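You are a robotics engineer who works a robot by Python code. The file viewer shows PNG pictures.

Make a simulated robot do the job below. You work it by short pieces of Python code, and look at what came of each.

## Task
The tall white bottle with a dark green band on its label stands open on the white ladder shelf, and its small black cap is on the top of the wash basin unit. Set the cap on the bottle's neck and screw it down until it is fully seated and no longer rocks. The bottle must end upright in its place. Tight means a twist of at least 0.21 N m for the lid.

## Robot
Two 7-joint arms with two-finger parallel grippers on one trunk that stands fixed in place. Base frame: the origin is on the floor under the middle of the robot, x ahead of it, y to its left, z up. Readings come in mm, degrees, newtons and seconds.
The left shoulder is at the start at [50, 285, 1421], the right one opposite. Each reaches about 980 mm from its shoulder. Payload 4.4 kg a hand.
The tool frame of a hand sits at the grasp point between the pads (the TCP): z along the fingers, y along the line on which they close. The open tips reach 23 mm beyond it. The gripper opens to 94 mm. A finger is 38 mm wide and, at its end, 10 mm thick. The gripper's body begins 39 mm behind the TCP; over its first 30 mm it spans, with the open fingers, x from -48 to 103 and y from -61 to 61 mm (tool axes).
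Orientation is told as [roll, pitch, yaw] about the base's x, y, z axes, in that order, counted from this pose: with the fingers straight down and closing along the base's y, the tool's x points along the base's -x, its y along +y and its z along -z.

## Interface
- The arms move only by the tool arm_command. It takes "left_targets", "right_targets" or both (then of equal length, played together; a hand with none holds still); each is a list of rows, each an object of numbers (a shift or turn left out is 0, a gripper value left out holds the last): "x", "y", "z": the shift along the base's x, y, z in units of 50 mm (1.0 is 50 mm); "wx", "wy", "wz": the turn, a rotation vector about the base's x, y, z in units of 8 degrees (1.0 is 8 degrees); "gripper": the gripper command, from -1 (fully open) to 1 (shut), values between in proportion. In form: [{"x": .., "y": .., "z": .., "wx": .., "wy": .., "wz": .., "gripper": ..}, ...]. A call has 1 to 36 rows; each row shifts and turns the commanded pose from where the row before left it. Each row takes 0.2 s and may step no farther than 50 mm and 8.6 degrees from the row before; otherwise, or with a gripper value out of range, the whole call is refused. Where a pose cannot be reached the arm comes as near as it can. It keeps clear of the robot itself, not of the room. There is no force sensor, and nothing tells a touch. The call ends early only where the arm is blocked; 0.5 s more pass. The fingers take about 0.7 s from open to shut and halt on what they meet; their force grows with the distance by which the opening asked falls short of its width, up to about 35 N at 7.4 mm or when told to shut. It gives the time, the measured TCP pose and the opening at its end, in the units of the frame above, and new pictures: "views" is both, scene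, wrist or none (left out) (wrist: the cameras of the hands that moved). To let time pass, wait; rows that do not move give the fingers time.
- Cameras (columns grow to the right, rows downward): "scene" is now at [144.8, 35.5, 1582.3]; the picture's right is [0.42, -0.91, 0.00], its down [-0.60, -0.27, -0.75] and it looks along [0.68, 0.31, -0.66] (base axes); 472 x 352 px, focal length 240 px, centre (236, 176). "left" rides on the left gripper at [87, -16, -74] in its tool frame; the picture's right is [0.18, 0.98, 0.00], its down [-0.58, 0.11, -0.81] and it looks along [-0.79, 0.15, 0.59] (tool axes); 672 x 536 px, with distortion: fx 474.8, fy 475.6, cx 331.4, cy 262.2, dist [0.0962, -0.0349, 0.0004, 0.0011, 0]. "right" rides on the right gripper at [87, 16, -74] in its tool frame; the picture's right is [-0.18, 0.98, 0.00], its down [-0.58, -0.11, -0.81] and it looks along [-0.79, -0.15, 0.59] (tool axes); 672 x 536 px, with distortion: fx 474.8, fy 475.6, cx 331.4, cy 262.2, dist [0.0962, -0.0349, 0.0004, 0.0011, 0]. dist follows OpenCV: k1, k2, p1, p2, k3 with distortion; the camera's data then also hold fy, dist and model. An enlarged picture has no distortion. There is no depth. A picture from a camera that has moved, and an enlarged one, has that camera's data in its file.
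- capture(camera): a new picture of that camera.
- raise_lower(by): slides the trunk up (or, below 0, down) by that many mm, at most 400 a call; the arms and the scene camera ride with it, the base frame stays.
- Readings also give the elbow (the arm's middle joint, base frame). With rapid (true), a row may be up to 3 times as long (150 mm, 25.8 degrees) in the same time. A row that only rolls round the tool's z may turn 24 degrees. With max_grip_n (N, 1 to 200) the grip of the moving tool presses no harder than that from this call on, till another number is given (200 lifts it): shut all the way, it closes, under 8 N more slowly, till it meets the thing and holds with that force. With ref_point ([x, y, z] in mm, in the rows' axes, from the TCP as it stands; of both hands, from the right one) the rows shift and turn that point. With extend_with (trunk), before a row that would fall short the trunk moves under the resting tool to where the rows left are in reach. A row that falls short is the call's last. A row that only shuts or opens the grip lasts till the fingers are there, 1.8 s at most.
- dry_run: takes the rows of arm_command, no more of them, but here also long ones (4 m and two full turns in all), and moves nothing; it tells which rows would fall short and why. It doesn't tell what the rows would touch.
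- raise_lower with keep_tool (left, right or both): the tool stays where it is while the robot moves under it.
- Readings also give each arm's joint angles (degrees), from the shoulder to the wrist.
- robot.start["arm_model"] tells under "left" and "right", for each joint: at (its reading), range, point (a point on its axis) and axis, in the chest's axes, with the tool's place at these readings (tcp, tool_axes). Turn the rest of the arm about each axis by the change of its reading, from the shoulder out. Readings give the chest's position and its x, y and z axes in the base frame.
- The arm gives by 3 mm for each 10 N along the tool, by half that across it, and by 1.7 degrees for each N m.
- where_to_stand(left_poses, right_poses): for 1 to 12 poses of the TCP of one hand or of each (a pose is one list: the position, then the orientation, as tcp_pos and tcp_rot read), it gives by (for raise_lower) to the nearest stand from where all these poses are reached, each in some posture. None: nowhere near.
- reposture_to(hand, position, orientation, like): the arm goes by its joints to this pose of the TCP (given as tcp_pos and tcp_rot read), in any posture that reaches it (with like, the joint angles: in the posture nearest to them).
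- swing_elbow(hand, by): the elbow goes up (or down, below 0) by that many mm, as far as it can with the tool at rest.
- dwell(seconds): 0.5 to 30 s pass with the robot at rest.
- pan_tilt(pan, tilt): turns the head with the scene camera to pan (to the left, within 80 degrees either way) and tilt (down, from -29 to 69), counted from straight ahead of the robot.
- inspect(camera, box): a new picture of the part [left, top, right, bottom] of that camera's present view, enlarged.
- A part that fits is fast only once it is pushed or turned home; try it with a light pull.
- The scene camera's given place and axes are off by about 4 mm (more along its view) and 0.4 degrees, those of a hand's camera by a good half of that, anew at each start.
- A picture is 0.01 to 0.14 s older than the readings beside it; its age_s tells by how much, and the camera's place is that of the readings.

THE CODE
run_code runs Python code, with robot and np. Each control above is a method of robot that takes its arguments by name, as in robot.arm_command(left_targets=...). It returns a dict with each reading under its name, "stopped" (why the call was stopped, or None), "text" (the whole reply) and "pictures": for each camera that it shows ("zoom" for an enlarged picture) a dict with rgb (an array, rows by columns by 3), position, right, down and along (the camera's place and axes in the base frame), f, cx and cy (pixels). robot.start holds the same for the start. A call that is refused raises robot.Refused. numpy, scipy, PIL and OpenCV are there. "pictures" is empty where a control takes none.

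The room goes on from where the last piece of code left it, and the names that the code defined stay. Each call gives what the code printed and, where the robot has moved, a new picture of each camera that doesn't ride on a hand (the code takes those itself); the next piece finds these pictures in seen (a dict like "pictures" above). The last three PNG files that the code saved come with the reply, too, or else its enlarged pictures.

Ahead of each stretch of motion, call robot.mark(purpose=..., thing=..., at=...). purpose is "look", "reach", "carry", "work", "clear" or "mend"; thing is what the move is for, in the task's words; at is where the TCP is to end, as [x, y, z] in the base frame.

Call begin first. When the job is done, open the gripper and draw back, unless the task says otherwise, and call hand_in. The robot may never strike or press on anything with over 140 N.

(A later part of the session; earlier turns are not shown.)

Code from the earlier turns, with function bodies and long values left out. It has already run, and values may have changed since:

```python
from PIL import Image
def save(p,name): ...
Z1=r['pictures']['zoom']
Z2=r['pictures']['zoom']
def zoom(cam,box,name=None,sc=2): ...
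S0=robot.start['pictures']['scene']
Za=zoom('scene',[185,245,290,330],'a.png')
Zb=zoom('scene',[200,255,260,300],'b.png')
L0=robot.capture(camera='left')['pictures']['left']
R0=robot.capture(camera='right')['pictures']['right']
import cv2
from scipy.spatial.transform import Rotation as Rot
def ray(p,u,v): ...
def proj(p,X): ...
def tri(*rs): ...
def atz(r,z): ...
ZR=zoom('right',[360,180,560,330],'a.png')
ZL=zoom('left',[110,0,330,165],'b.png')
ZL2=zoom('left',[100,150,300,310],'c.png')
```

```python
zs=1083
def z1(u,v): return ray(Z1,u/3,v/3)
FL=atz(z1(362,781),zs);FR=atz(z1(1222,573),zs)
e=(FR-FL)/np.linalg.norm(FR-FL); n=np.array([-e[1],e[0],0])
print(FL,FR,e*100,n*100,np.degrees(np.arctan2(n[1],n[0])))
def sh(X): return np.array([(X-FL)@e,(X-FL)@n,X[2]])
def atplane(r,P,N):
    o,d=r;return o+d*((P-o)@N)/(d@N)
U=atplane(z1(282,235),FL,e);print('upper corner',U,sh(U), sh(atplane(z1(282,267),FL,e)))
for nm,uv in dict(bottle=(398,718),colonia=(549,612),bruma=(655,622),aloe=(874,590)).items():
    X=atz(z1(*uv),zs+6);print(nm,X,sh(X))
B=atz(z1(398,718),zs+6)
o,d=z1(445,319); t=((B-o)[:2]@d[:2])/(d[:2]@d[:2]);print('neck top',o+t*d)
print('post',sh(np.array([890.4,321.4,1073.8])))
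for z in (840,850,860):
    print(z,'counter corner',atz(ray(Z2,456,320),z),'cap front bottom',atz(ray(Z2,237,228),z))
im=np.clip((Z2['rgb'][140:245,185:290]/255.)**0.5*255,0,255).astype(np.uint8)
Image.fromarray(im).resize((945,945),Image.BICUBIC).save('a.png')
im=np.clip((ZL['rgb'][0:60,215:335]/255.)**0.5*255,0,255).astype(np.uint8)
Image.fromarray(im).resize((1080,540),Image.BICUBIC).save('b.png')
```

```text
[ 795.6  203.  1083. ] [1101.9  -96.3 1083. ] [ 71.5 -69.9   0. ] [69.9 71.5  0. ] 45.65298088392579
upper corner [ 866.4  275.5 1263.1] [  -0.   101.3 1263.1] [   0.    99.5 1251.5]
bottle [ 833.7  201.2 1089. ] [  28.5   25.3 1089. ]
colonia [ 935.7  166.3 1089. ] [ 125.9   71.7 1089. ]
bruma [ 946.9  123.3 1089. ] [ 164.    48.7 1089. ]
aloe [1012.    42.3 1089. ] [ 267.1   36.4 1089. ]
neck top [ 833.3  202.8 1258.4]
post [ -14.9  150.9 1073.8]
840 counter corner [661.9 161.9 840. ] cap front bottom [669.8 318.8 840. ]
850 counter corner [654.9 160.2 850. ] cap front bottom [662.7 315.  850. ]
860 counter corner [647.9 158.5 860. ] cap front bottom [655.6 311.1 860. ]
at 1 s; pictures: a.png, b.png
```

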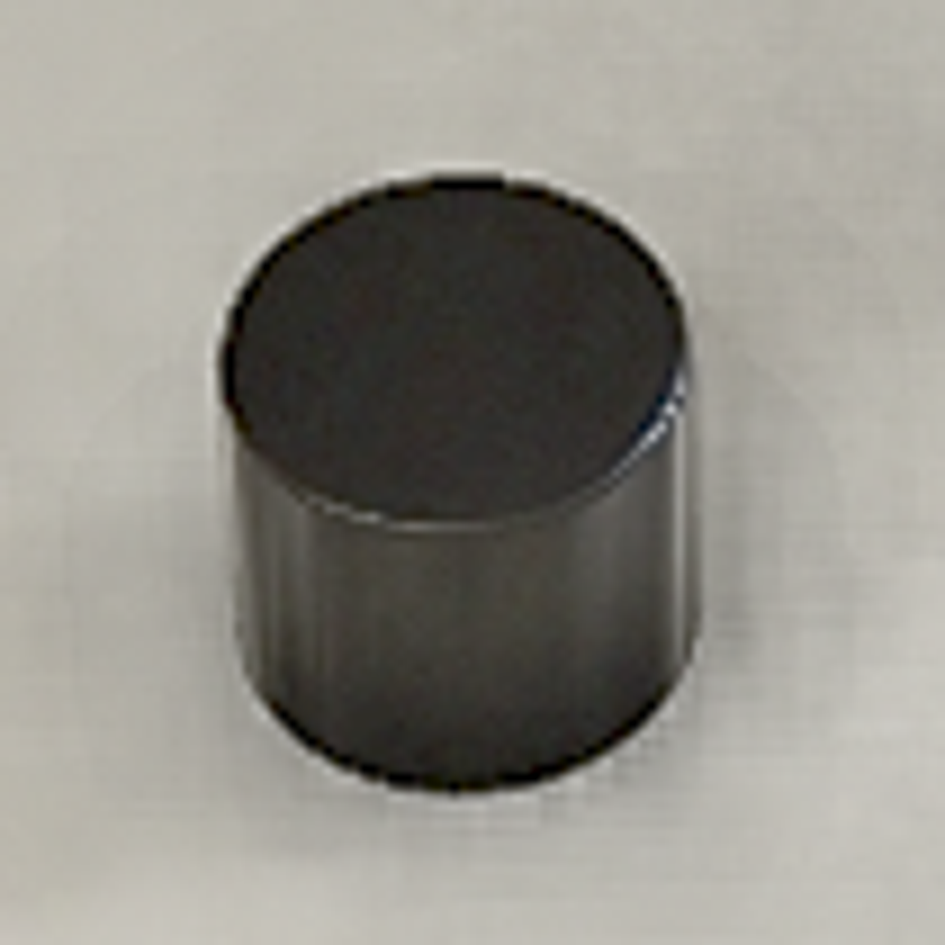

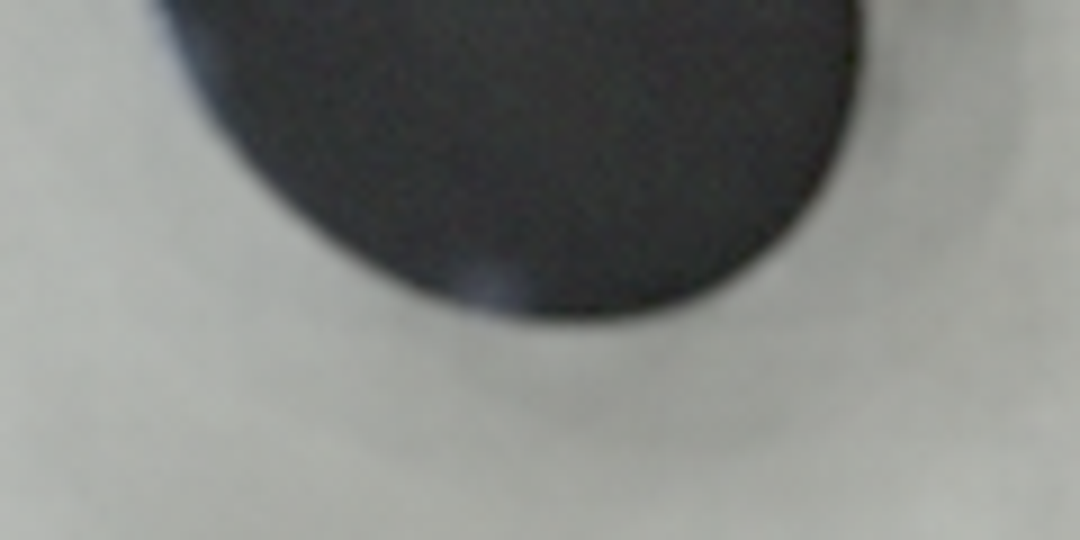

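```python
from scipy.optimize import least_squares
from scipy.spatial import ConvexHull
def dark_edge(p,seed,thr,box=None,up=4):
    g=cv2.cvtColor(p['rgb'],cv2.COLOR_RGB2GRAY).astype(np.float32)
    g=cv2.resize(g,None,fx=up,fy=up,interpolation=cv2.INTER_CUBIC)
    m=(g<thr).astype(np.uint8)
    nlab,lab=cv2.connectedComponents(m)
    m=(lab==lab[int(seed[1]*up),int(seed[0]*up)]).astype(np.uint8)
    c=max(cv2.findContours(m,cv2.RETR_EXTERNAL,cv2.CHAIN_APPROX_NONE)[0],key=len)[:,0,:].astype(float)
    c=(c+0.5)/up
    H,W=p['rgb'].shape[:2]
    c=c[(c[:,1]>1)&(c[:,1]<H-1)&(c[:,0]>1)&(c[:,0]<W-1)]
    return c[::4]
th=np.linspace(0,2*np.pi,72,endpoint=False)
def circ(c,r,ax=None):
    if ax is None: a,b=np.array([1.,0,0]),np.array([0,1.,0])
    else:
        a=np.cross([0,1.,0],ax);a/=np.linalg.norm(a);b=np.cross(ax,a)
    return np.array(c)+r*(np.outer(np.cos(th),a)+np.outer(np.sin(th),b))
def hull_d(P2,pts):
    h=ConvexHull(P2).equations
    return (pts@h[:,:2].T+h[:,2]).max(1)
def cyl(q): 
    x,y,z,h,r=q
    return np.vstack([circ([x,y,z],r),circ([x,y,z+h],r)])
E1=dark_edge(Z2,(236,178),75);E2=dark_edge(ZL,(275,15),55)
f=lambda q:np.r_[hull_d(proj(Z2,cyl(q)),E1),hull_d(proj(ZL,cyl(q)),E2)]
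s=least_squares(f,[684,323,850,30,17]);print(s.x,np.std(s.fun),len(E1),len(E2))
R0m=np.array([[-1,0,0],[0,1,0],[0,0,-1.]])
def Rof(rpy): return Rot.from_euler('xyz',rpy,degrees=True).as_matrix()@R0m
def rpyof(R): return Rot.from_matrix(R@R0m.T).as_euler('xyz',degrees=True)
print(Rof([0,-90,38]))
print(robot.where_to_stand(left_poses=[[684,323,880,0,0,0],[560,60,1170,0,0,120],[560,60,1170,0,0,-120]],right_poses=[[833,202,1180,0,-90,38],[560,60,1060,0,-90,60],[740,130,1180,0,-90,38]])['text'])
```

```text
[675.8 320.7 852.9  31.3  17. ] 1.2070357506723446 190 106
[[ 0.  -0.6  0.8]
 [-0.   0.8  0.6]
 [-1.  -0.  -0. ]]
by: -200.0
at 1 s; pictures: scene
```

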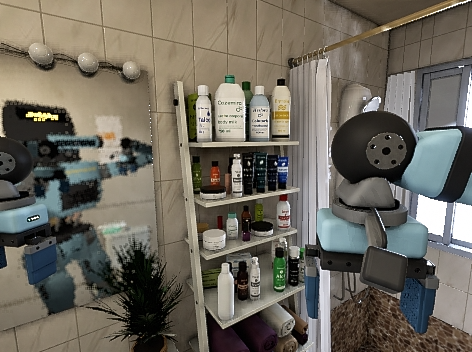

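```python
from scipy.spatial.transform import Slerp
AM=robot.start['arm_model']
def fk(side,q,chest):
    m=AM[side];R=np.eye(3);t=np.zeros(3);pts=[]
    for i in range(7):
        p=np.array(m['point'][i]);a=np.array(m['axis'][i]);a=a/np.linalg.norm(a)
        pts.append(R@p+t+chest)
        Ri=Rot.from_rotvec(a*np.radians(q[i]-m['at'][i])).as_matrix()
        t=t+R@(p-Ri@p);R=R@Ri
    return R@np.array(m['tcp'])+t+chest,R@np.array(m['tool_axes']).T,np.array(pts)
def iks(side,P,R,chest,q0,w=0.02):
    rg=np.array(AM[side]['range'])
    def f(q):
        p,r,_=fk(side,q,chest)
        return np.r_[p-P,Rot.from_matrix(r@R.T).as_rotvec()*300,w*(q-np.array(q0))]
    s=least_squares(f,np.clip(q0,rg[:,0]+1,rg[:,1]-1),bounds=(rg[:,0],rg[:,1]))
    return s.x,np.linalg.norm(s.fun[:6])
def rows_from(poses,grips=None):
    rows=[]
    for i in range(1,len(poses)):
        d=(poses[i][0]-poses[i-1][0])/50
        w=np.degrees(Rot.from_matrix(poses[i][1]@poses[i-1][1].T).as_rotvec())/8
        r=dict(x=float(d[0]),y=float(d[1]),z=float(d[2]),wx=float(w[0]),wy=float(w[1]),wz=float(w[2]))
        if grips is not None and grips[i-1] is not None: r['gripper']=float(grips[i-1])
        rows.append(r)
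    return rows
def ease(N,a=0.2):
    t=(np.arange(N)+0.5)/N
    v=np.minimum(1,np.minimum(t,1-t)/a+0.15)
    return np.r_[0,np.cumsum(v)]/v.sum()
def bez(P,s):
    P=[np.array(p,float) for p in P]
    while len(P)>1: P=[(1-s)*a+s*b for a,b in zip(P[:-1],P[1:])]
    return P[0]
def path(P,Ra,Rb,N,rv=None):
    ss=np.linspace(0,1,400);C=np.array([bez(P,s) for s in ss])
    L=np.r_[0,np.cumsum(np.linalg.norm(np.diff(C,axis=0),axis=1))]
    if rv is None: rv=Rot.from_matrix(Rb@Ra.T).as_rotvec()
    out=[]
    for s in ease(N):
        p=np.array([np.interp(s*L[-1],L,C[:,k]) for k in range(3)]) if L[-1]>1e-6 else C[0]
        out.append((p,Rot.from_rotvec(np.array(rv)*s).as_matrix()@Ra))
    return out
print('pot',atz(ray(S0,208,180),853), tri(ray(S0,208,166),ray(L0,302,125)))
print('leaf',tri(ray(S0,157,130),ray(L0,429,192)))
ch=np.array([0.8,-1.3,1220.9])
for side,P,rpy in [('left',[676,321,886],[0,0,0]),('left',[676,321,886],[0,0,25]),('left',[560,60,1170],[0,0,0]),('right',[833,202,1180],[0,-90,38]),('right',[560,60,1060],[0,-90,60]),('right',[560,60,1060],[0,-90,38])]:
    q,er=iks(side,np.array(P),Rof(rpy),ch,AM[side]['at']);print(side,P,rpy,q,round(er,1),fk(side,q,ch)[2][3])
pr=path([[428.2,-64.9,1469.1],[746,134,1380]],Rof([0,0,0]),Rof([0,-90,38]),16)
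r=robot.dry_run(right_targets=rows_from(pr));print(r['text'])
```

```text
pot [825.1 487.4 853. ] (array([805.9, 470.9, 949.6]), [4.2, 4.2])
leaf (array([ 722.6,  615.8, 1134.4]), [0.9, 0.9])
left [676, 321, 886] [0, 0, 0] [-66.  147.   29.6  90.8 117.  -42.8  35.8] 53.7 [ 384.6  504.1 1350.5]
left [676, 321, 886] [0, 0, 25] [-66.  147.   29.6  90.8 117.  -42.8  60.8] 53.7 [ 384.6  504.1 1350.5]
left [560, 60, 1170] [0, 0, 0] [-66.  147.   77.  106.9 109.  -79.3  70.8] 62.4 [ 384.1  496.1 1364.4]
right [833, 202, 1180] [0, -90, 38] [  63.9  -18.2  -35.6   49.2 -164.    20.1 -170.7] 0.2 [ 412.9 -144.3 1061.3]
right [560, 60, 1060] [0, -90, 60] [  47.6   24.7  -65.   110.3 -164.    19.5 -142.8] 0.0 [ 344.  -445.1  964.8]
right [560, 60, 1060] [0, -90, 38] [  23.6    5.7  -38.7  113.1 -164.    37.5 -172. ] 41.3 [ 233.1 -315.7  843.2]
right hand would fall short: row 14, 15, 16 (row 14: joint 5 at its end (1 is at the shoulder); short by 20.0 mm and 5.0 degrees; another posture of the arm reaches the last pose; with extend_with the robot looks for a place from which the rows are in reach)
at 1 s; pictures: scene
```

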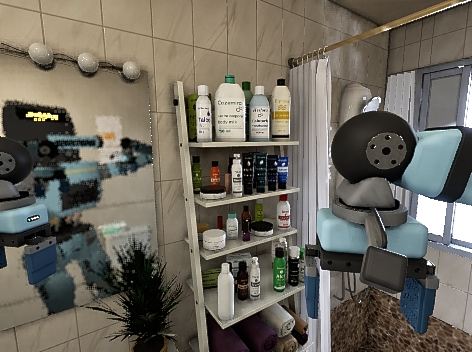

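```python
def margin(side,q):
    rg=np.array(AM[side]['range']);return np.minimum(q-rg[:,0],rg[:,1]-q)
rng=np.random.default_rng(0)
def fam(side,P,rpy,ch,n=25):
    rg=np.array(AM[side]['range']);out=[]
    for k in range(n):
        q0=rg[:,0]+(rg[:,1]-rg[:,0])*rng.uniform(.1,.9,7)
        q,er=iks(side,np.array(P,float),Rof(rpy),ch,q0,w=0.01)
        if er<1: out.append((margin(side,q)[:6].min(),q,fk(side,q,ch)[2][3]))
    out.sort(key=lambda a:-a[0]);return out
for side,P,rpy in [('left',[676,321,886],[0,0,0]),('left',[560,60,1170],[0,0,0]),('right',[833,202,1180],[0,-90,38]),('right',[560,60,1060],[0,-90,55])]:
    print(side,P,rpy)
    for m,q,el in fam(side,P,rpy,ch,16)[:8]: print('  ',round(m),q,el)
```

```text
left [676, 321, 886] [0, 0, 0]
   40 [  85.4   41.4 -107.2   81.   -90.4   69.4 -139.8] [ 376.8  547.2 1188.6]
   32 [  67.2   42.1  -78.5   81.  -105.9   83.5 -141.9] [ 351.9  550.7 1099. ]
   20 [ 52.7  37.1 -54.   81.   59.6 -95.3  33. ] [ 331.9  524.3 1021.2]
   16 [ 48.9  34.6 -47.   81.   54.6 -98.8  30.8] [326.4 510.1 998.3]
   16 [  48.6   34.4  -46.5   81.  -125.7   99.  -149.4] [326.1 509.1 996.9]
   5 [ 104.6   30.6 -142.    81.   114.8  -50.1   35.3] [ 410.8  486.7 1298.2]
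   3 [  37.8   19.4  -19.4   81.    29.  -111.6   16.1] [309.6 416.7 917.4]
   0 [106.7 -20.2 147.   81.   57.6  45.8 141. ] [ 436.8  149.  1319.3]
left [560, 60, 1170] [0, 0, 0]
   32 [ 113.    23.2 -103.4   98.2  110.4  -83.5   71.4] [ 414.9  431.3 1370.7]
   14 [  93.8   23.6  -79.4   98.3  -84.7  101.5 -104.5] [ 442.3  434.1 1250.6]
   0 [  80.7   19.4  -62.7   98.2   84.1 -115.    75.4] [ 449.   406.7 1164.9]
   0 [  80.7   19.4  -62.7   98.2   84.1 -115.    75.4] [ 449.   406.7 1164.9]
   0 [  80.7   19.4  -62.7   98.2   84.1 -115.    75.4] [ 449.   406.7 1164.9]
   0 [  80.7   19.4  -62.7   98.2   84.1 -115.    75.4] [ 449.   406.7 1164.9]
right [833, 202, 1180] [0, -90, 38]
   16 [ 82.8  -6.9 -82.4  49.2  -5.5 -17.5  84.3] [ 462.4 -216.  1171.7]
   15 [ 78.   -8.  -71.8  49.2   0.1 -17.3  66.9] [ 456.2 -208.8 1140.7]
   12 [ 72.2 -10.7 -58.6  49.2   7.  -17.7  44.8] [ 443.8 -191.7 1105.3]
   12 [ 71.  -11.4 -55.8  49.2   8.4 -17.9  40.4] [ 440.7 -187.2 1098.8]
   11 [ 70.1 -12.  -53.4  49.2   9.5 -18.1  36.5] [ 437.8 -182.9 1093.3]
   8 [ 66.2 -15.4 -42.9  49.2  13.7 -19.2  20.1] [ 423.7 -161.4 1072.3]
   0 [  63.7  -18.4  -35.1   49.2 -164.    20.2 -171.2] [ 412.1 -143.1 1060.7]
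   0 [  95.5   -8.2 -109.5   49.2  164.    20.2  -54.6] [ 462.5 -207.5 1253.8]
right [560, 60, 1060] [0, -90, 55]
   32 [ 76.5  27.8 -98.5 111.5 -31.5 -32.2 107.3] [ 420.3 -464.4 1128.9]
   32 [ 70.6  28.2 -91.9 111.5 -27.  -29.5  98. ] [ 408.4 -467.4 1094.2]
   32 [ 62.2  27.9 -82.5 111.5 -18.4 -26.5  82.6] [ 388.5 -465.1 1045.6]
   32 [ 49.3  24.8 -68.  111.5   0.  -24.4  53.6] [ 350.4 -445.7  972.7]
   32 [ 47.1  24.  -65.6 111.5   3.4 -24.5  48.3] [ 343.1 -440.4  960.9]
   32 [ 35.1  17.1 -51.6 111.5  22.6 -27.7  17.4] [ 294.4 -394.6  895.8]
   32 [ 33.9  16.1 -50.2 111.5  24.3 -28.3  14.3] [ 288.8 -388.3  889.7]
   32 [ 29.7  12.4 -45.1 111.5  29.7 -31.    3.9] [ 267.6 -362.7  868.9]
at 1 s; pictures: none, as the robot has not moved
```

```python
robot.mark(purpose='reach',thing='small black cap and tall white bottle',at=[442.7,446.2,1250.2])
r=robot.raise_lower(by=-200)
r=robot.pan_tilt(pan=15,tilt=30)
print(r['text']);ST=r
S2=r['pictures']['scene']
print(S2['position'],proj(S2,[[833,202,1258],[833,202,1083],[676,321,870],[600,60,1170]]))
def zoom_at(cam,p,X,w,name=None,sc=2):
    u,v=proj(p,X);H,W=p['rgb'].shape[:2];h=w*H/W
    l=min(max(u-w/2,0),W-w);t=min(max(v-h/2,0),H-h)
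    return zoom(cam,[int(l),int(t),int(l+w),int(t+h)],name,sc)
Zbot2=zoom_at('scene',S2,[833,202,1170],110,'a.png',3)
Zcap2=zoom_at('scene',S2,[676,321,870],80,'b.png')
```

```text
time: 5.6
left_tcp_pos: [442.0, 446.2, 1251.1]
left_tcp_rot: [0.1, 0.0, 0.0]
left_grip_width: 94.0
left_joint angles: [-11.1, 115.3, 26.1, 116.5, 118.2, -90.4, 34.9]
left_elbow: [104.1, 661.7, 1398.4]
right_tcp_pos: [428.5, -64.5, 1268.6]
right_tcp_rot: [0.0, 0.0, 0.0]
right_grip_width: 94.2
right_joint angles: [107.5, 26.5, -77.2, 113.2, -67.0, 102.0, -89.1]
right_elbow: [416.4, -457.8, 1340.9]
trunk travel left (down, up): [-300.0, 263.0]
chest position: [0.5, -0.5, 1220.9]
chest axes: [[1.0, 0.0, 0.0], [0.0, 1.0, 0.0], [0.0, 0.0, 1.0]]
head pan, tilt: [15.0, 30.0]
[ 155.8   23.7 1399. ] [[237.3  94.9]
 [237.1 151.8]
 [188.3 228.6]
 [275.  165.7]]
at 6 s; pictures: scene, a.png, b.png
```

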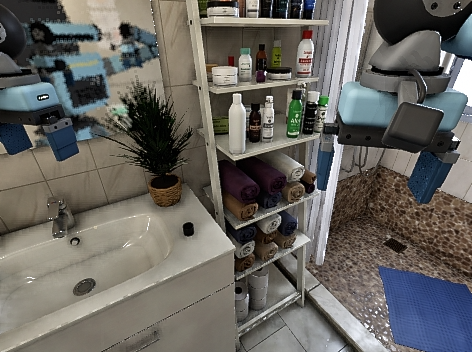

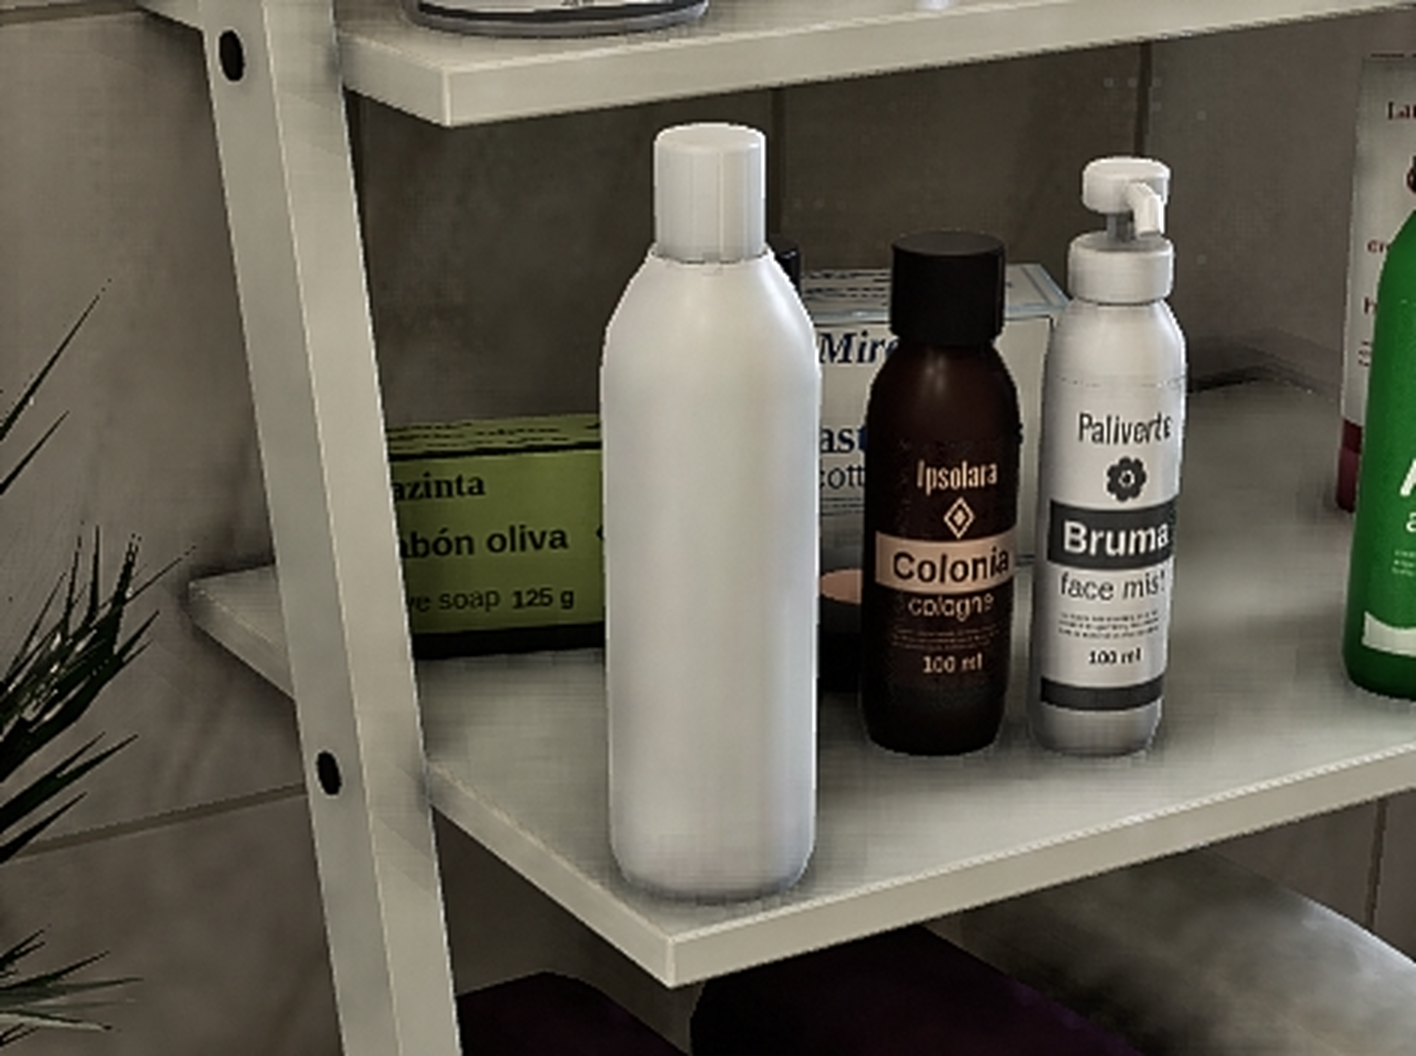

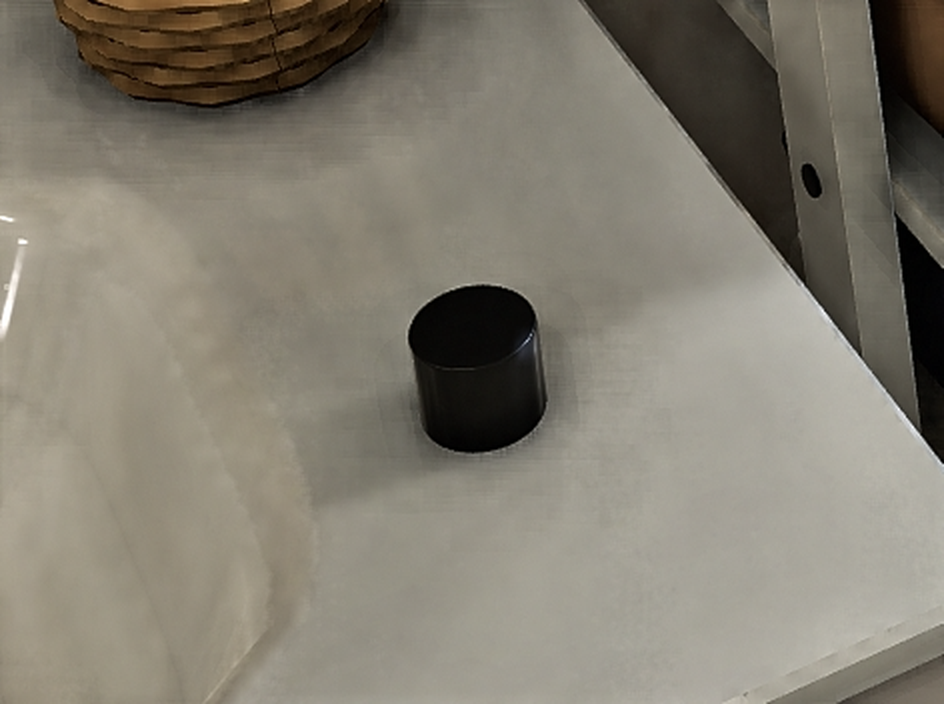

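```python
def zb2(u,v): return ray(Zbot2,u/3,v/3)
print('FL',tri(z1(362,781),zb2(672,938)))
print('upper',tri(z1(282,235),zb2(446,70)))
NT,er=tri(z1(445,319),zb2(709,138),ray(Zb,399/2,154/2));print('neck top',NT,er)
dep=(NT-Zbot2['position'])@Zbot2['along'];k=dep/Zbot2['f']/3
print('neck dia',111*k,'body dia',219*k*1.04)
E3=dark_edge(Zcap2,(236,165),70)
f=lambda q:np.r_[hull_d(proj(Z2,cyl(q)),E1),hull_d(proj(Zcap2,cyl(q)),E3)]
s=least_squares(f,[684,323,850,30,17]);print(s.x,np.std(s.fun))
ch=np.array(ST['chest position'])
qL=np.array(ST['left_joint angles']);qR=np.array(ST['right_joint angles'])
qL1,er=iks('left',np.array([676,321,965.]),Rof([0,0,0]),ch,[88,41,-107,85,95,-72,40]);print(qL1,er)
for t in np.linspace(0,1,11):
    p,R,pts=fk('left',qL+(qL1-qL)*t,ch);print(round(t,1),p,rpyof(R),pts[3],sh(p))
pre=np.array([833,202,1180.])-110*np.array([np.cos(np.radians(42)),np.sin(np.radians(42)),0])
qR1,er=iks('right',pre,Rof([0,-90,42]),ch,[78,0,-72,70,0,-20,67]);print(pre,qR1,er)
for t in np.linspace(0,1,11):
    p,R,pts=fk('right',qR+(qR1-qR)*t,ch);print(round(t,1),p,R[:,2]*100,R[:,0]*100,pts[3],sh(p))
pl=path([ST['left_tcp_pos'],[640,340,1130],[676,321,965]],Rof([0,0,0]),Rof([0,0,0]),14)
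print(robot.dry_run(left_targets=rows_from(pl))['text'])
pj=[fk('right',qR+(qR1-qR)*t,ch)[:2] for t in ease(22)]
print(robot.dry_run(right_targets=rows_from(pj))['text'])
pj=[fk('left',qL+(qL1-qL)*t,ch)[:2] for t in ease(22)]
print(robot.dry_run(left_targets=rows_from(pj))['text'])
```

```text
FL (array([ 798.9,  203.1, 1080.7]), [0.8, 0.8])
upper (array([ 865.5,  274.7, 1263.6]), [0.4, 0.4])
neck top [ 836.8  201.9 1257.5] [1.8, 1.6, 3.3]
neck dia 24.410689949451974 body dia 50.08809678276741
[677.7 321.8 850.2  29.4  17. ] 0.5324730699355839
[  92.5   43.2 -106.9   84.6   93.3  -75.1   40.7] 0.00036507613309696003
0.0 [ 442.5  446.2 1251.8] [-0. -0.  0.] [ 104.2  660.4 1401.4] [-422.5  -72.9 1251.8]
0.1 [ 444.2  506.9 1225.1] [-6.2 -1.2  9.3] [  71.7  682.3 1355.3] [-463.7  -28.3 1225.1]
0.2 [ 448.8  547.6 1182.6] [-12.4  -0.3  16.2] [  57.   697.  1302.3] [-488.8    4.  1182.6]
0.3 [ 461.7  564.  1130.4] [-18.    2.   20.1] [  61.2  703.9 1248.4] [-491.1   24.7 1130.4]
0.4 [ 484.3  555.3 1076.6] [-22.1   4.7  21.3] [  83.6  703.1 1199.7] [-468.8   34.4 1076.6]
0.5 [ 514.8  524.8 1028.5] [-24.5   7.1  19.9] [ 121.4  694.7 1161.8] [-425.7   33.8 1028.5]
0.6 [548.8 478.8 991. ] [-24.7   8.4  16.8] [ 170.6  679.1 1139.1] [-369.3   24.7  991. ]
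0.7 [582.5 426.4 965.9] [-22.5   8.4  12.7] [ 225.7  656.8 1134.4] [-308.5   10.8  965.9]
0.8 [614. 377. 953.] [-17.7   6.9   8.2] [ 281.   628.6 1148.6] [-251.5   -2.5  953. ]
0.9 [644.2 339.8 952. ] [-10.1   4.1   3.9] [ 330.7  595.4 1181. ] [-203.8   -8.   952. ]
1.0 [676. 321. 965.] [-0. -0. -0.] [ 369.7  558.1 1229.1] [-168.     0.8  965. ]
[ 751.3  128.4 1180. ] [ 74.9   9.3 -74.2  79.3   3.3 -26.2  67.3] 0.001816890651695402
0.0 [ 427.9  -65.5 1269.8] [  -0.     0.1 -100. ] [-100.    -0.1    0. ] [ 415.9 -455.4 1340.7] [ -75.2 -449.  1269.8]
0.1 [ 424.5  -17.4 1263.2] [-18.4  24.  -95.3] [-93.5  25.6  24.5] [ 426.9 -443.8 1321.1] [-111.3 -417.  1263.2]
0.2 [ 425.9   28.6 1268.2] [-33.5  46.6 -81.9] [-71.1  44.5  54.4] [ 436.4 -432.1 1300.5] [-142.4 -383.2 1268.2]
0.3 [ 436.8   69.9 1281.5] [-42.   66.5 -61.7] [-33.   52.2  78.7] [ 444.5 -420.2 1279.1] [-163.6 -346.  1281.5]
0.4 [ 460.1  104.6 1298.2] [-42.1  82.4 -37.9] [14.7 47.4 86.8] [ 451.  -408.2 1257.1] [-171.1 -304.9 1298.2]
0.5 [ 496.8  130.9 1312.2] [-33.1  93.3 -14.2] [60.4 32.5 72.8] [ 455.9 -396.1 1234.4] [-163.2 -260.4 1312.2]
0.6 [ 545.   147.9 1317.5] [-15.9  98.6   5.6] [91.7 12.6 37.9] [ 459.1 -384.  1211.4] [-140.6 -214.6 1317.5]
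0.7 [ 600.7  155.3 1308.9] [ 7.1 98.1 18.3] [99.4 -5.5 -9.3] [ 460.7 -371.7 1188. ] [-106.  -170.3 1308.9]
0.8 [ 658.1  153.7 1283.3] [32.4 92.1 21.7] [ 81.6 -15.6 -55.7] [ 460.5 -359.3 1164.5] [ -63.8 -131.4 1283.3]
0.9 [ 710.4  144.1 1239.7] [56.1 81.3 15.3] [ 44.3 -14.  -88.6] [ 458.7 -346.9 1141. ] [ -19.7 -101.6 1239.7]
1.0 [ 751.3  128.4 1180. ] [74.3 66.9  0. ] [   0.    0. -100.] [ 455.1 -334.4 1117.6] [  20.5  -84.4 1180. ]
left hand would fall short: row 14 (row 14: joint 1, 2 at its end (1 is at the shoulder); short by 12.0 mm and 0.0 degrees; another posture of the arm reaches the last pose; with extend_with the robot looks for a place from which the rows are in reach)
every row is in reach
every row is in reach
at 6 s; pictures: scene
```

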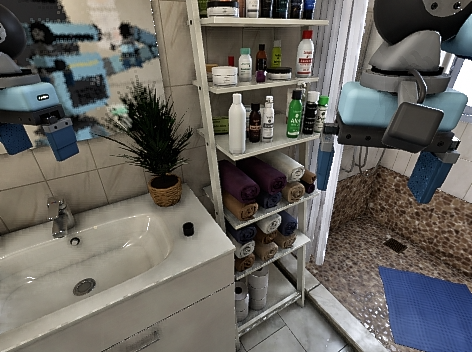

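```python
def dirv(a): return np.array([np.cos(np.radians(a)),np.sin(np.radians(a)),0])
BOT=np.array([836.,202,1166]);YB=42
pre=BOT-115*dirv(YB)
qR1,er=iks('right',pre,Rof([0,-90,YB]),ch,[80,9,-80,79,0,-26,75]);print(qR1)
def qr(t):
    q=qR+(qR1-qR)*t
    q[4]=qR[4]+(qR1[4]-qR[4])*t**3
    q[6]=(qR[4]+qR[6])+(qR1[4]+qR1[6]-qR[4]-qR[6])*t-q[4]
    return q
N=30
PR=[fk('right',qr(t),ch)[:2] for t in ease(N,0.12)]
PR[0]=(np.array(ST['right_tcp_pos']),Rof(ST['right_tcp_rot']))
for p,R in PR[::3]: print(p,R[:,2]*100,R[:,0]*100,sh(p))
def mx(rows): return max(np.hypot(np.hypot(r['x'],r['y']),r['z']) for r in rows)*50,max(np.linalg.norm([r['wx'],r['wy'],r['wz']]) for r in rows)*8
print(mx(rows_from(PR)))
W=np.array([600,60,1080.])
ext=[(BOT,Rof([0,-90,YB])),(pre,Rof([0,-90,YB])),(W,Rof([0,-90,YB]))]
print('R',robot.dry_run(right_targets=rows_from(PR+ext))['text'])
extL=[(np.array([677,321,882.]),Rof([0,0,0])),(np.array([640,280,1100.]),Rof([0,0,30])),(np.array([600,60,1200.]),Rof([0,0,90])),(np.array([600,60,1175.]),Rof([0,0,-60])),(np.array([600,60,1175.]),Rof([0,0,-220]))]
for name,PL in dict(fk=[fk('left',qL+(qL1-qL)*t,ch)[:2] for t in ease(N,.12)],
   b1=path([ST['left_tcp_pos'],[450,480,1020],[677,321,965]],Rof([0,0,0]),Rof([0,0,0]),N),
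   b2=path([ST['left_tcp_pos'],[420,560,1000],[677,321,965]],Rof([0,0,0]),Rof([0,0,0]),N),
   b0=path([ST['left_tcp_pos'],[677,321,965]],Rof([0,0,0]),Rof([0,0,0]),N)).items():
    print(name,robot.dry_run(left_targets=rows_from(PL+extL))['text'])
```

```text
[ 76.8  10.5 -78.9  79.5  -1.9 -25.7  76.1]
[ 428.5  -64.5 1268.6] [   0.    0. -100.] [-100.    0.    0.] [ -75.5 -447.9 1268.6]
[ 438.3  -36.3 1262.2] [ -4.1  14.6 -98.8] [-96.3  25.9   7.8] [ -88.3 -420.9 1262.2]
[ 458.    13.7 1254.9] [ -9.9  39.2 -91.4] [-71.2  61.4  34. ] [-109.1 -371.4 1254.9]
[ 480.1   59.2 1254.5] [-13.4  61.3 -77.8] [-27.2  73.3  62.4] [-125.1 -323.4 1254.5]
[ 505.3   98.1 1259.5] [-14.   79.5 -59. ] [24.7 60.5 75.7] [-134.3 -277.9 1259.5]
[ 535.3  128.3 1267.3] [-10.4  92.5 -36.7] [70.  33.  63.3] [-133.9 -235.4 1267.3]
[ 572.3  148.  1274.1] [ -1.1  99.1 -13.3] [96.3  4.6 26.6] [-121.2 -195.4 1274.1]
[ 618.3  155.7 1273.1] [15.3 98.6  6.9] [ 96.4 -13.4 -22.8] [ -93.7 -157.7 1273.1]
[ 672.3  151.2 1254.8] [38.4 90.6 17.7] [ 71.1 -16.8 -68.3] [ -51.9 -123.3 1254.8]
[ 726.3  136.2 1208. ] [63.3 76.5 12.2] [ 28.1  -7.9 -95.7] [  -2.8  -96.2 1208. ]
[ 750.5  125.1 1166. ] [74.3 66.9 -0. ] [  -0.   -0. -100.] [  22.3  -87.3 1166. ]
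(np.float64(26.498497743243643), np.float64(10.902242396755906))
R every row is in reach
fk every row is in reach
b1 left hand would fall short: row 29, 30, 31, 32, 33, 34, 35 (row 29: joint 1, 2 at its end (1 is at the shoulder); short by 7.0 mm and 0.0 degrees; another posture of the arm reaches the last pose; with extend_with the robot looks for a place from which the rows are in reach)
b2 left hand would fall short: row 29, 30, 31, 32, 33, 34, 35 (row 29: joint 1, 2 at its end (1 is at the shoulder); short by 7.0 mm and 0.0 degrees; another posture of the arm reaches the last pose; with extend_with the robot looks for a place from which the rows are in reach)
b0 left hand would fall short: row 29, 30, 31, 32, 33, 34, 35 (row 29: joint 1, 2 at its end (1 is at the shoulder); short by 8.0 mm and 0.0 degrees; another posture of the arm reaches the last pose; with extend_with the robot looks for a place from which the rows are in reach)
at 6 s; pictures: scene
```

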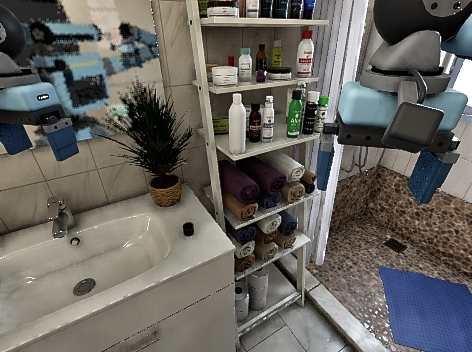

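```python
def gv(w): return float(np.clip(1-2*w/94,-1,1))
tt=np.linspace(0,1,600)
Rs=[fk('right',qr(t),ch)[1] for t in tt]
Ls=np.r_[0,np.cumsum([np.degrees(Rot.from_matrix(b@a.T).magnitude()) for a,b in zip(Rs[:-1],Rs[1:])])]
print(Ls[-1])
N=36
PR=[fk('right',qr(np.interp(s*Ls[-1],Ls,tt)),ch)[:2] for s in ease(N,0.06)]
PR[0]=(np.array(ST['right_tcp_pos']),Rof(ST['right_tcp_rot']))
qL1,er=iks('left',np.array([677,321,960.]),Rof([0,0,0]),ch,qL1)
PL=[fk('left',qL+(qL1-qL)*t,ch)[:2] for t in ease(N,.2)]
PL[0]=(np.array(ST['left_tcp_pos']),Rof(ST['left_tcp_rot']))
gl=[None]*24+[gv(w) for w in np.linspace(90,66,6)]+[None]*6
rl=rows_from(PL,gl);rr=rows_from(PR)
print(mx(rl),mx(rr))
d=robot.dry_run(left_targets=rl,right_targets=rr);print(d['text'])
def show(r):
    for k in ('stopped','time','left_tcp_pos','left_tcp_rot','left_grip_width','left_joint angles','left_elbow','right_tcp_pos','right_tcp_rot','right_grip_width','right_joint angles','right_elbow','chest position'):
        print(k,r.get(k))
if 'every row is in reach' in d['text'] and mx(rr)[1]<8.6:
    robot.mark(purpose='reach',thing='small black cap and tall white bottle',at=[677,321,960])
    ST=robot.arm_command(left_targets=rl,right_targets=rr,views='both')
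    print(ST['text'])
    CL=PL[-1];CR=PR[-1]
    L1=ST['pictures']['left'];R1=ST['pictures']['right'];save(L1,'a.png');save(R1,'b.png')
```

```text
294.05208239672214
(np.float64(22.5361570242298), np.float64(3.268218627579476)) (np.float64(22.181548470169748), np.float64(8.535147931032999))
left hand would fall short: row 33, 34, 36 (row 33: joint 1, 2 at its end (1 is at the shoulder); short by 6.0 mm and 2.0 degrees; another posture of the arm reaches the last pose; with extend_with the robot looks for a place from which the rows are in reach)
at 6 s; pictures: scene
```

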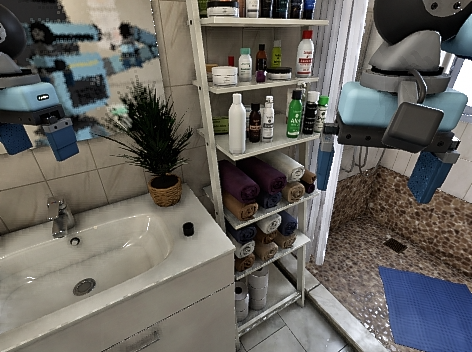

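```python
robot.mark(purpose='reach',thing='small black cap',at=[677,321,955])
ST=robot.reposture_to(hand='left',position=[677,321,955],orientation=[0,0,0],like=[float(a) for a in qL1])
print(ST['text'])
L1=robot.capture(camera='left')['pictures']['left'];save(L1,'a.png')
print(proj(L1,[677.7,321.8,880]))
```

```text
time: 10.4
left_tcp_pos: [674.7, 319.9, 955.3]
left_tcp_rot: [0.0, 0.3, -0.1]
left_grip_width: 94.0
left_joint angles: [89.8, 43.3, -104.0, 84.2, 91.7, -76.1, 40.4]
left_elbow: [367.5, 555.9, 1209.7]
right_tcp_pos: [426.3, -65.4, 1269.8]
right_tcp_rot: [0.0, -0.1, 0.0]
right_grip_width: 94.2
right_joint angles: [107.7, 26.5, -77.1, 113.0, -66.8, 102.2, -89.1]
right_elbow: [416.4, -455.0, 1339.8]
trunk travel left (down, up): [-300.0, 263.0]
chest position: [-0.0, 0.0, 1217.6]
chest axes: [[1.0, -0.0001, 0.0016], [0.0001, 1.0, 0.0002], [-0.0016, -0.0002, 1.0]]
head pan, tilt: [15.0, 30.0]
[334.9  69. ]
at 10 s; pictures: scene, a.png
```

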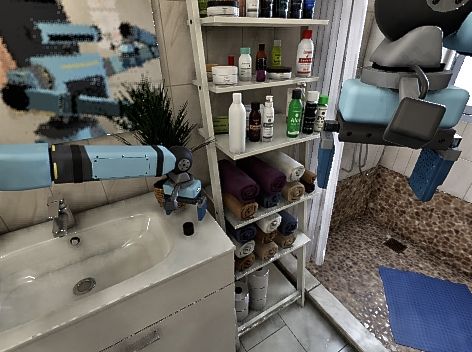

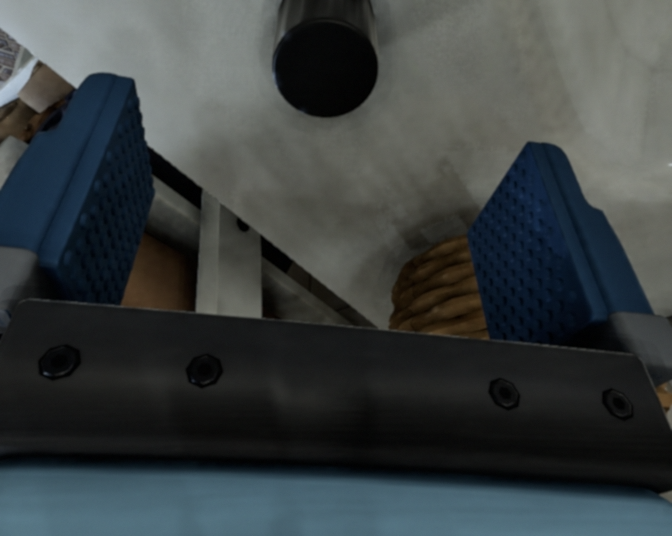

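```python
def gam(p,name,g=0.55,sc=2):
    im=np.clip((p['rgb']/255.)**g*255,0,255).astype(np.uint8)
    Image.fromarray(im).resize((im.shape[1]*sc,im.shape[0]*sc),Image.BICUBIC).save(name)
Zc1=zoom('left',[240,0,410,136]);gam(Zc1,'a.png')
Zf1=zoom('left',[50,60,240,212]);gam(Zf1,'b.png')
Zf2=zoom('left',[430,120,620,272]);gam(Zf2,'c.png')
SL1=ST
g=cv2.cvtColor(Zc1['rgb'],cv2.COLOR_RGB2GRAY);print(g[260,::20],g[::20,340])
```

```text
[115 119 118 121 122 109 100  17   9   6   8   8   7   7   8   9   8   8
   7   7   7   7   6   6   7   7   4   5  95  89  90  96  96  96] [24 26 27 32 16  7  6  8  8  8  7  8  8  8  8  6  7  6  8  7  7  6  7 82
 90 91 91]
at 10 s; pictures: a.png, b.png, c.png
```

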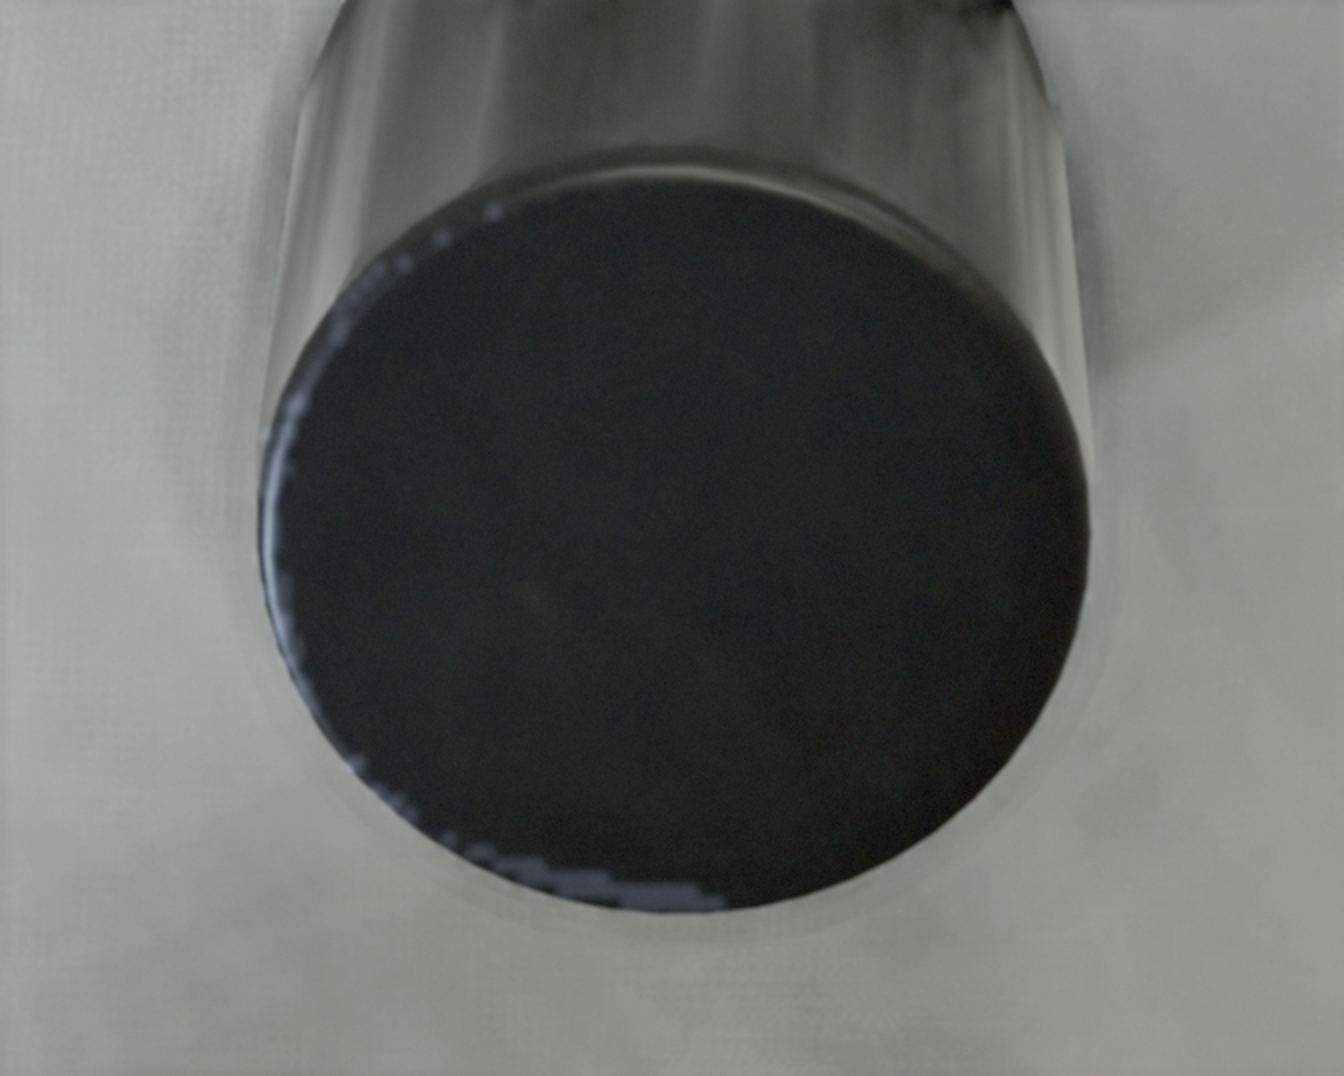

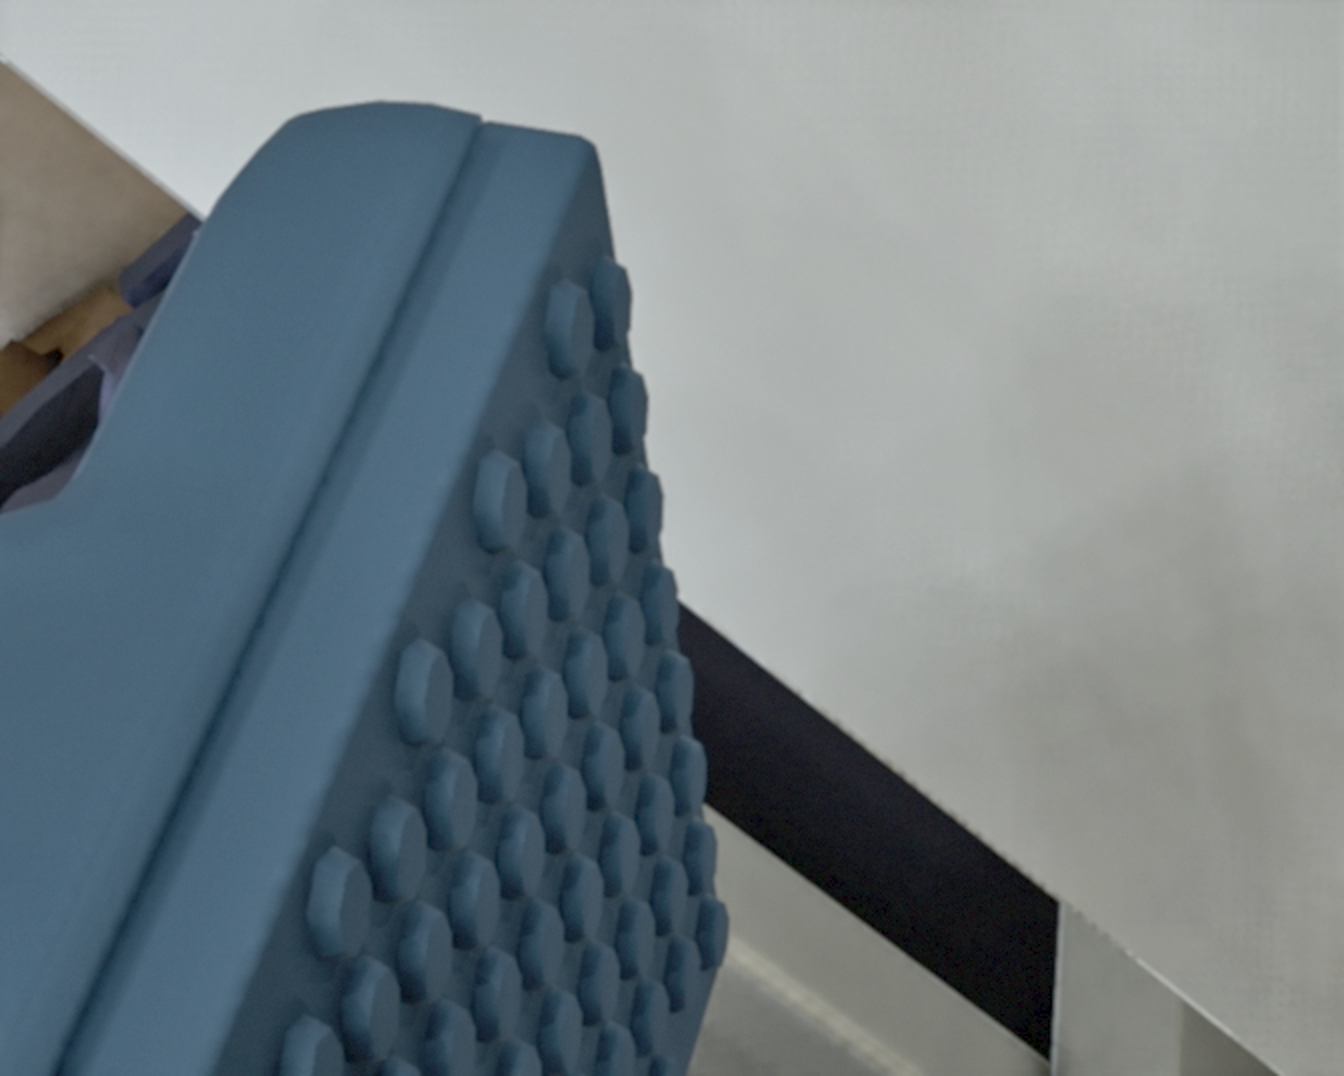

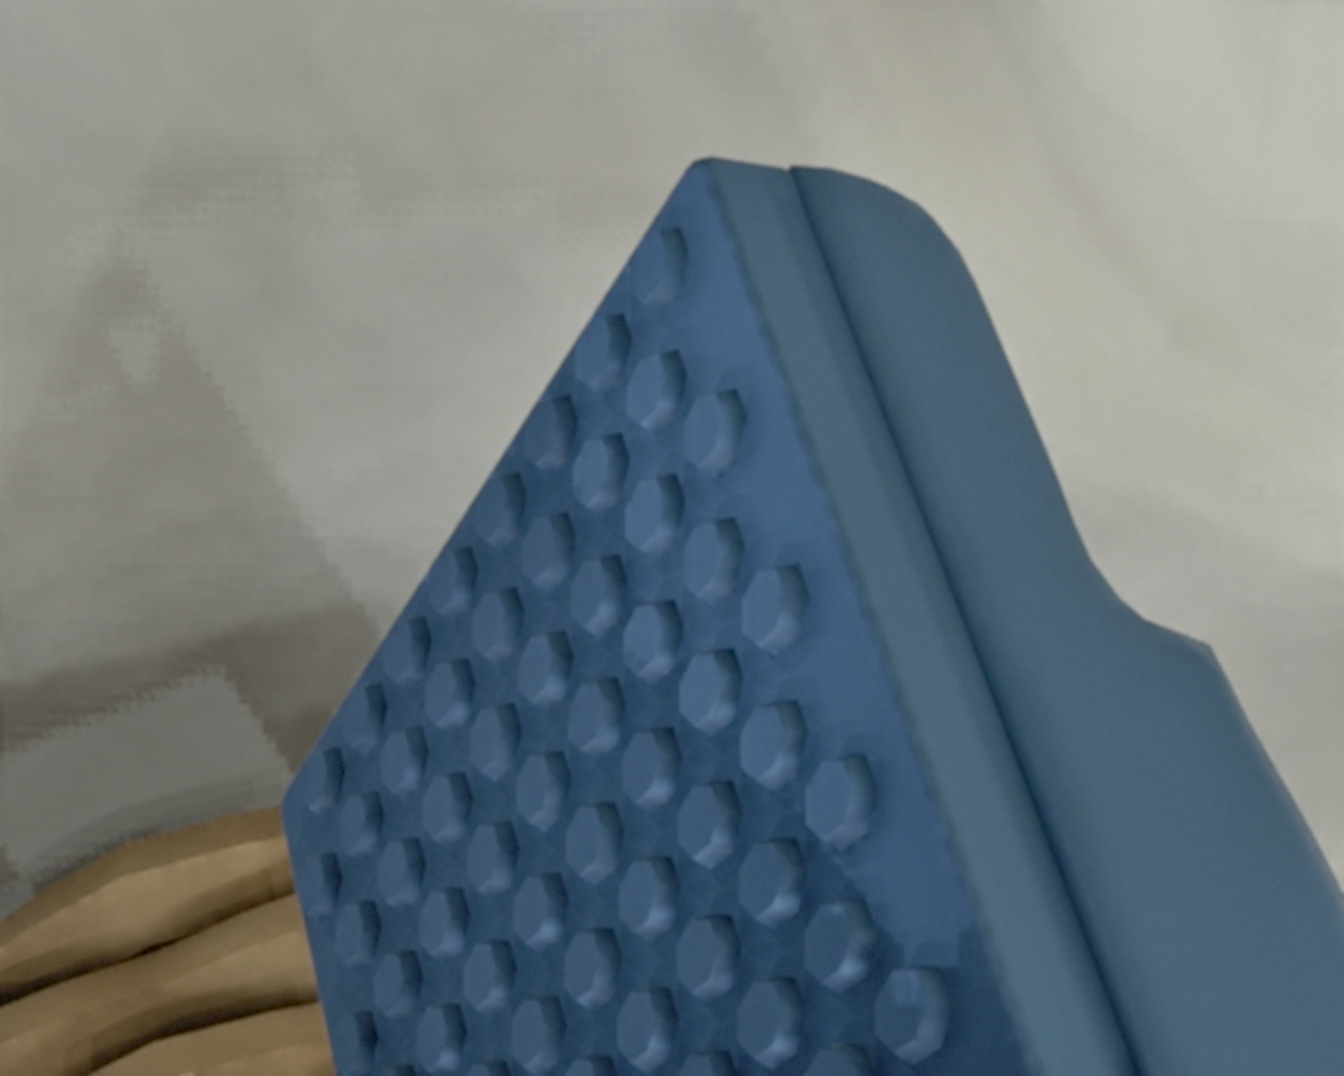

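```python
np.set_printoptions(precision=2,suppress=True)
def tool(st,side): return np.array(st[side+'_tcp_pos'],float),Rof(st[side+'_tcp_rot'])
def in_tool(p,T):
    q=dict(p);P,R=T
    q['position']=R.T@(np.array(p['position'])-P)
    for k in('right','down','along'): q[k]=R.T@np.array(p[k])
    return q
TL=tool(ST,'left');print(TL[0],ST['left_tcp_rot'])
f1=in_tool(Zf1,TL);f2=in_tool(Zf2,TL);print(f1['position'],f1['along']*100)
for p,uv,y in[(f1,(597,141),-48),(f1,(718,962),-48),(f2,(700,154),48),(f2,(280,803),48)]:
    print(atplane(ray(p,uv[0]/2,uv[1]/2),np.array([0,y,0.]),np.array([0,1.,0])))
obs=[(f1,(597,141),1,-1),(f1,(718,962),-1,-1),(f2,(700,154),1,1),(f2,(280,803),-1,1)]
def ff(q):
    dx,dy,dz,a,yy=q
    return np.concatenate([proj(p,np.array([sx*a-dx,sy*yy-dy,23-dz]))-np.array(uv)/2 for p,uv,sx,sy in obs]+[[(yy-48)*5]])
s=least_squares(ff,[0,0,0,18,48]);print('cam offset,a,y',s.x,s.fun);dL=s.x[:3]
# cap
Ec=dark_edge(Zc1,(340,260),60);Ec=Ec[Ec[:,1]>260]
side=np.array([[300,105],[281,260],[266,410],[1062,140],[1078,290],[1090,430]])/2
for name,off in (('given',np.zeros(3)),('corrected',dL)):
    pc=dict(Zc1);pc['position']=Zc1['position']+TL[1]@off
    for rr_ in (16.5,17):
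        f=lambda q:np.r_[hull_d(proj(pc,cyl([q[0],q[1],q[2]-29.5,29.5-0.5,rr_])),np.vstack([Ec,side]))]
        s=least_squares(f,[677,321,880]);print(name,rr_,s.x,np.std(s.fun))
    f=lambda q:np.r_[hull_d(proj(pc,cyl(q)),np.vstack([Ec,side]))*.2,hull_d(proj(Z2,cyl(q)),E1)*.2,hull_d(proj(Zcap2,cyl(q)),E3)*.2,hull_d(proj(ZL,cyl(q)),E2)*.1]
    s=least_squares(f,[677,321,850,30,17]);print(name,'joint',s.x,np.std(s.fun))
```

```text
[674.7 319.9 955.3] [0.0, 0.3, -0.1]
[ 86.96 -15.65 -72.85] [-79.26  14.57  59.22]
[ 15.72 -48.    25.56]
[-21.56 -48.    24.55]
[16.39 48.   25.01]
[-21.02  48.    25.06]
cam offset,a,y [ 2.65 -0.09 -2.02 18.86 48.  ] [-1.39 -1.38  2.59 -4.26  0.08  2.11 -1.01  4.03 -0.  ]
given 16.5 [673.57 318.02 890.64] 1.669690768694633
given 17 [676.15 318.43 886.45] 1.6722656837200627
given joint [674.8  318.24 854.2   33.83  16.78] 0.48859538337892566
corrected 16.5 [670.93 317.93 892.67] 1.6696907686952471
corrected 17 [673.51 318.34 888.48] 1.6722656837203997
corrected joint [674.38 318.5  855.    31.51  17.19] 0.4040546178915372
at 10 s; pictures: none, as the robot has not moved
```

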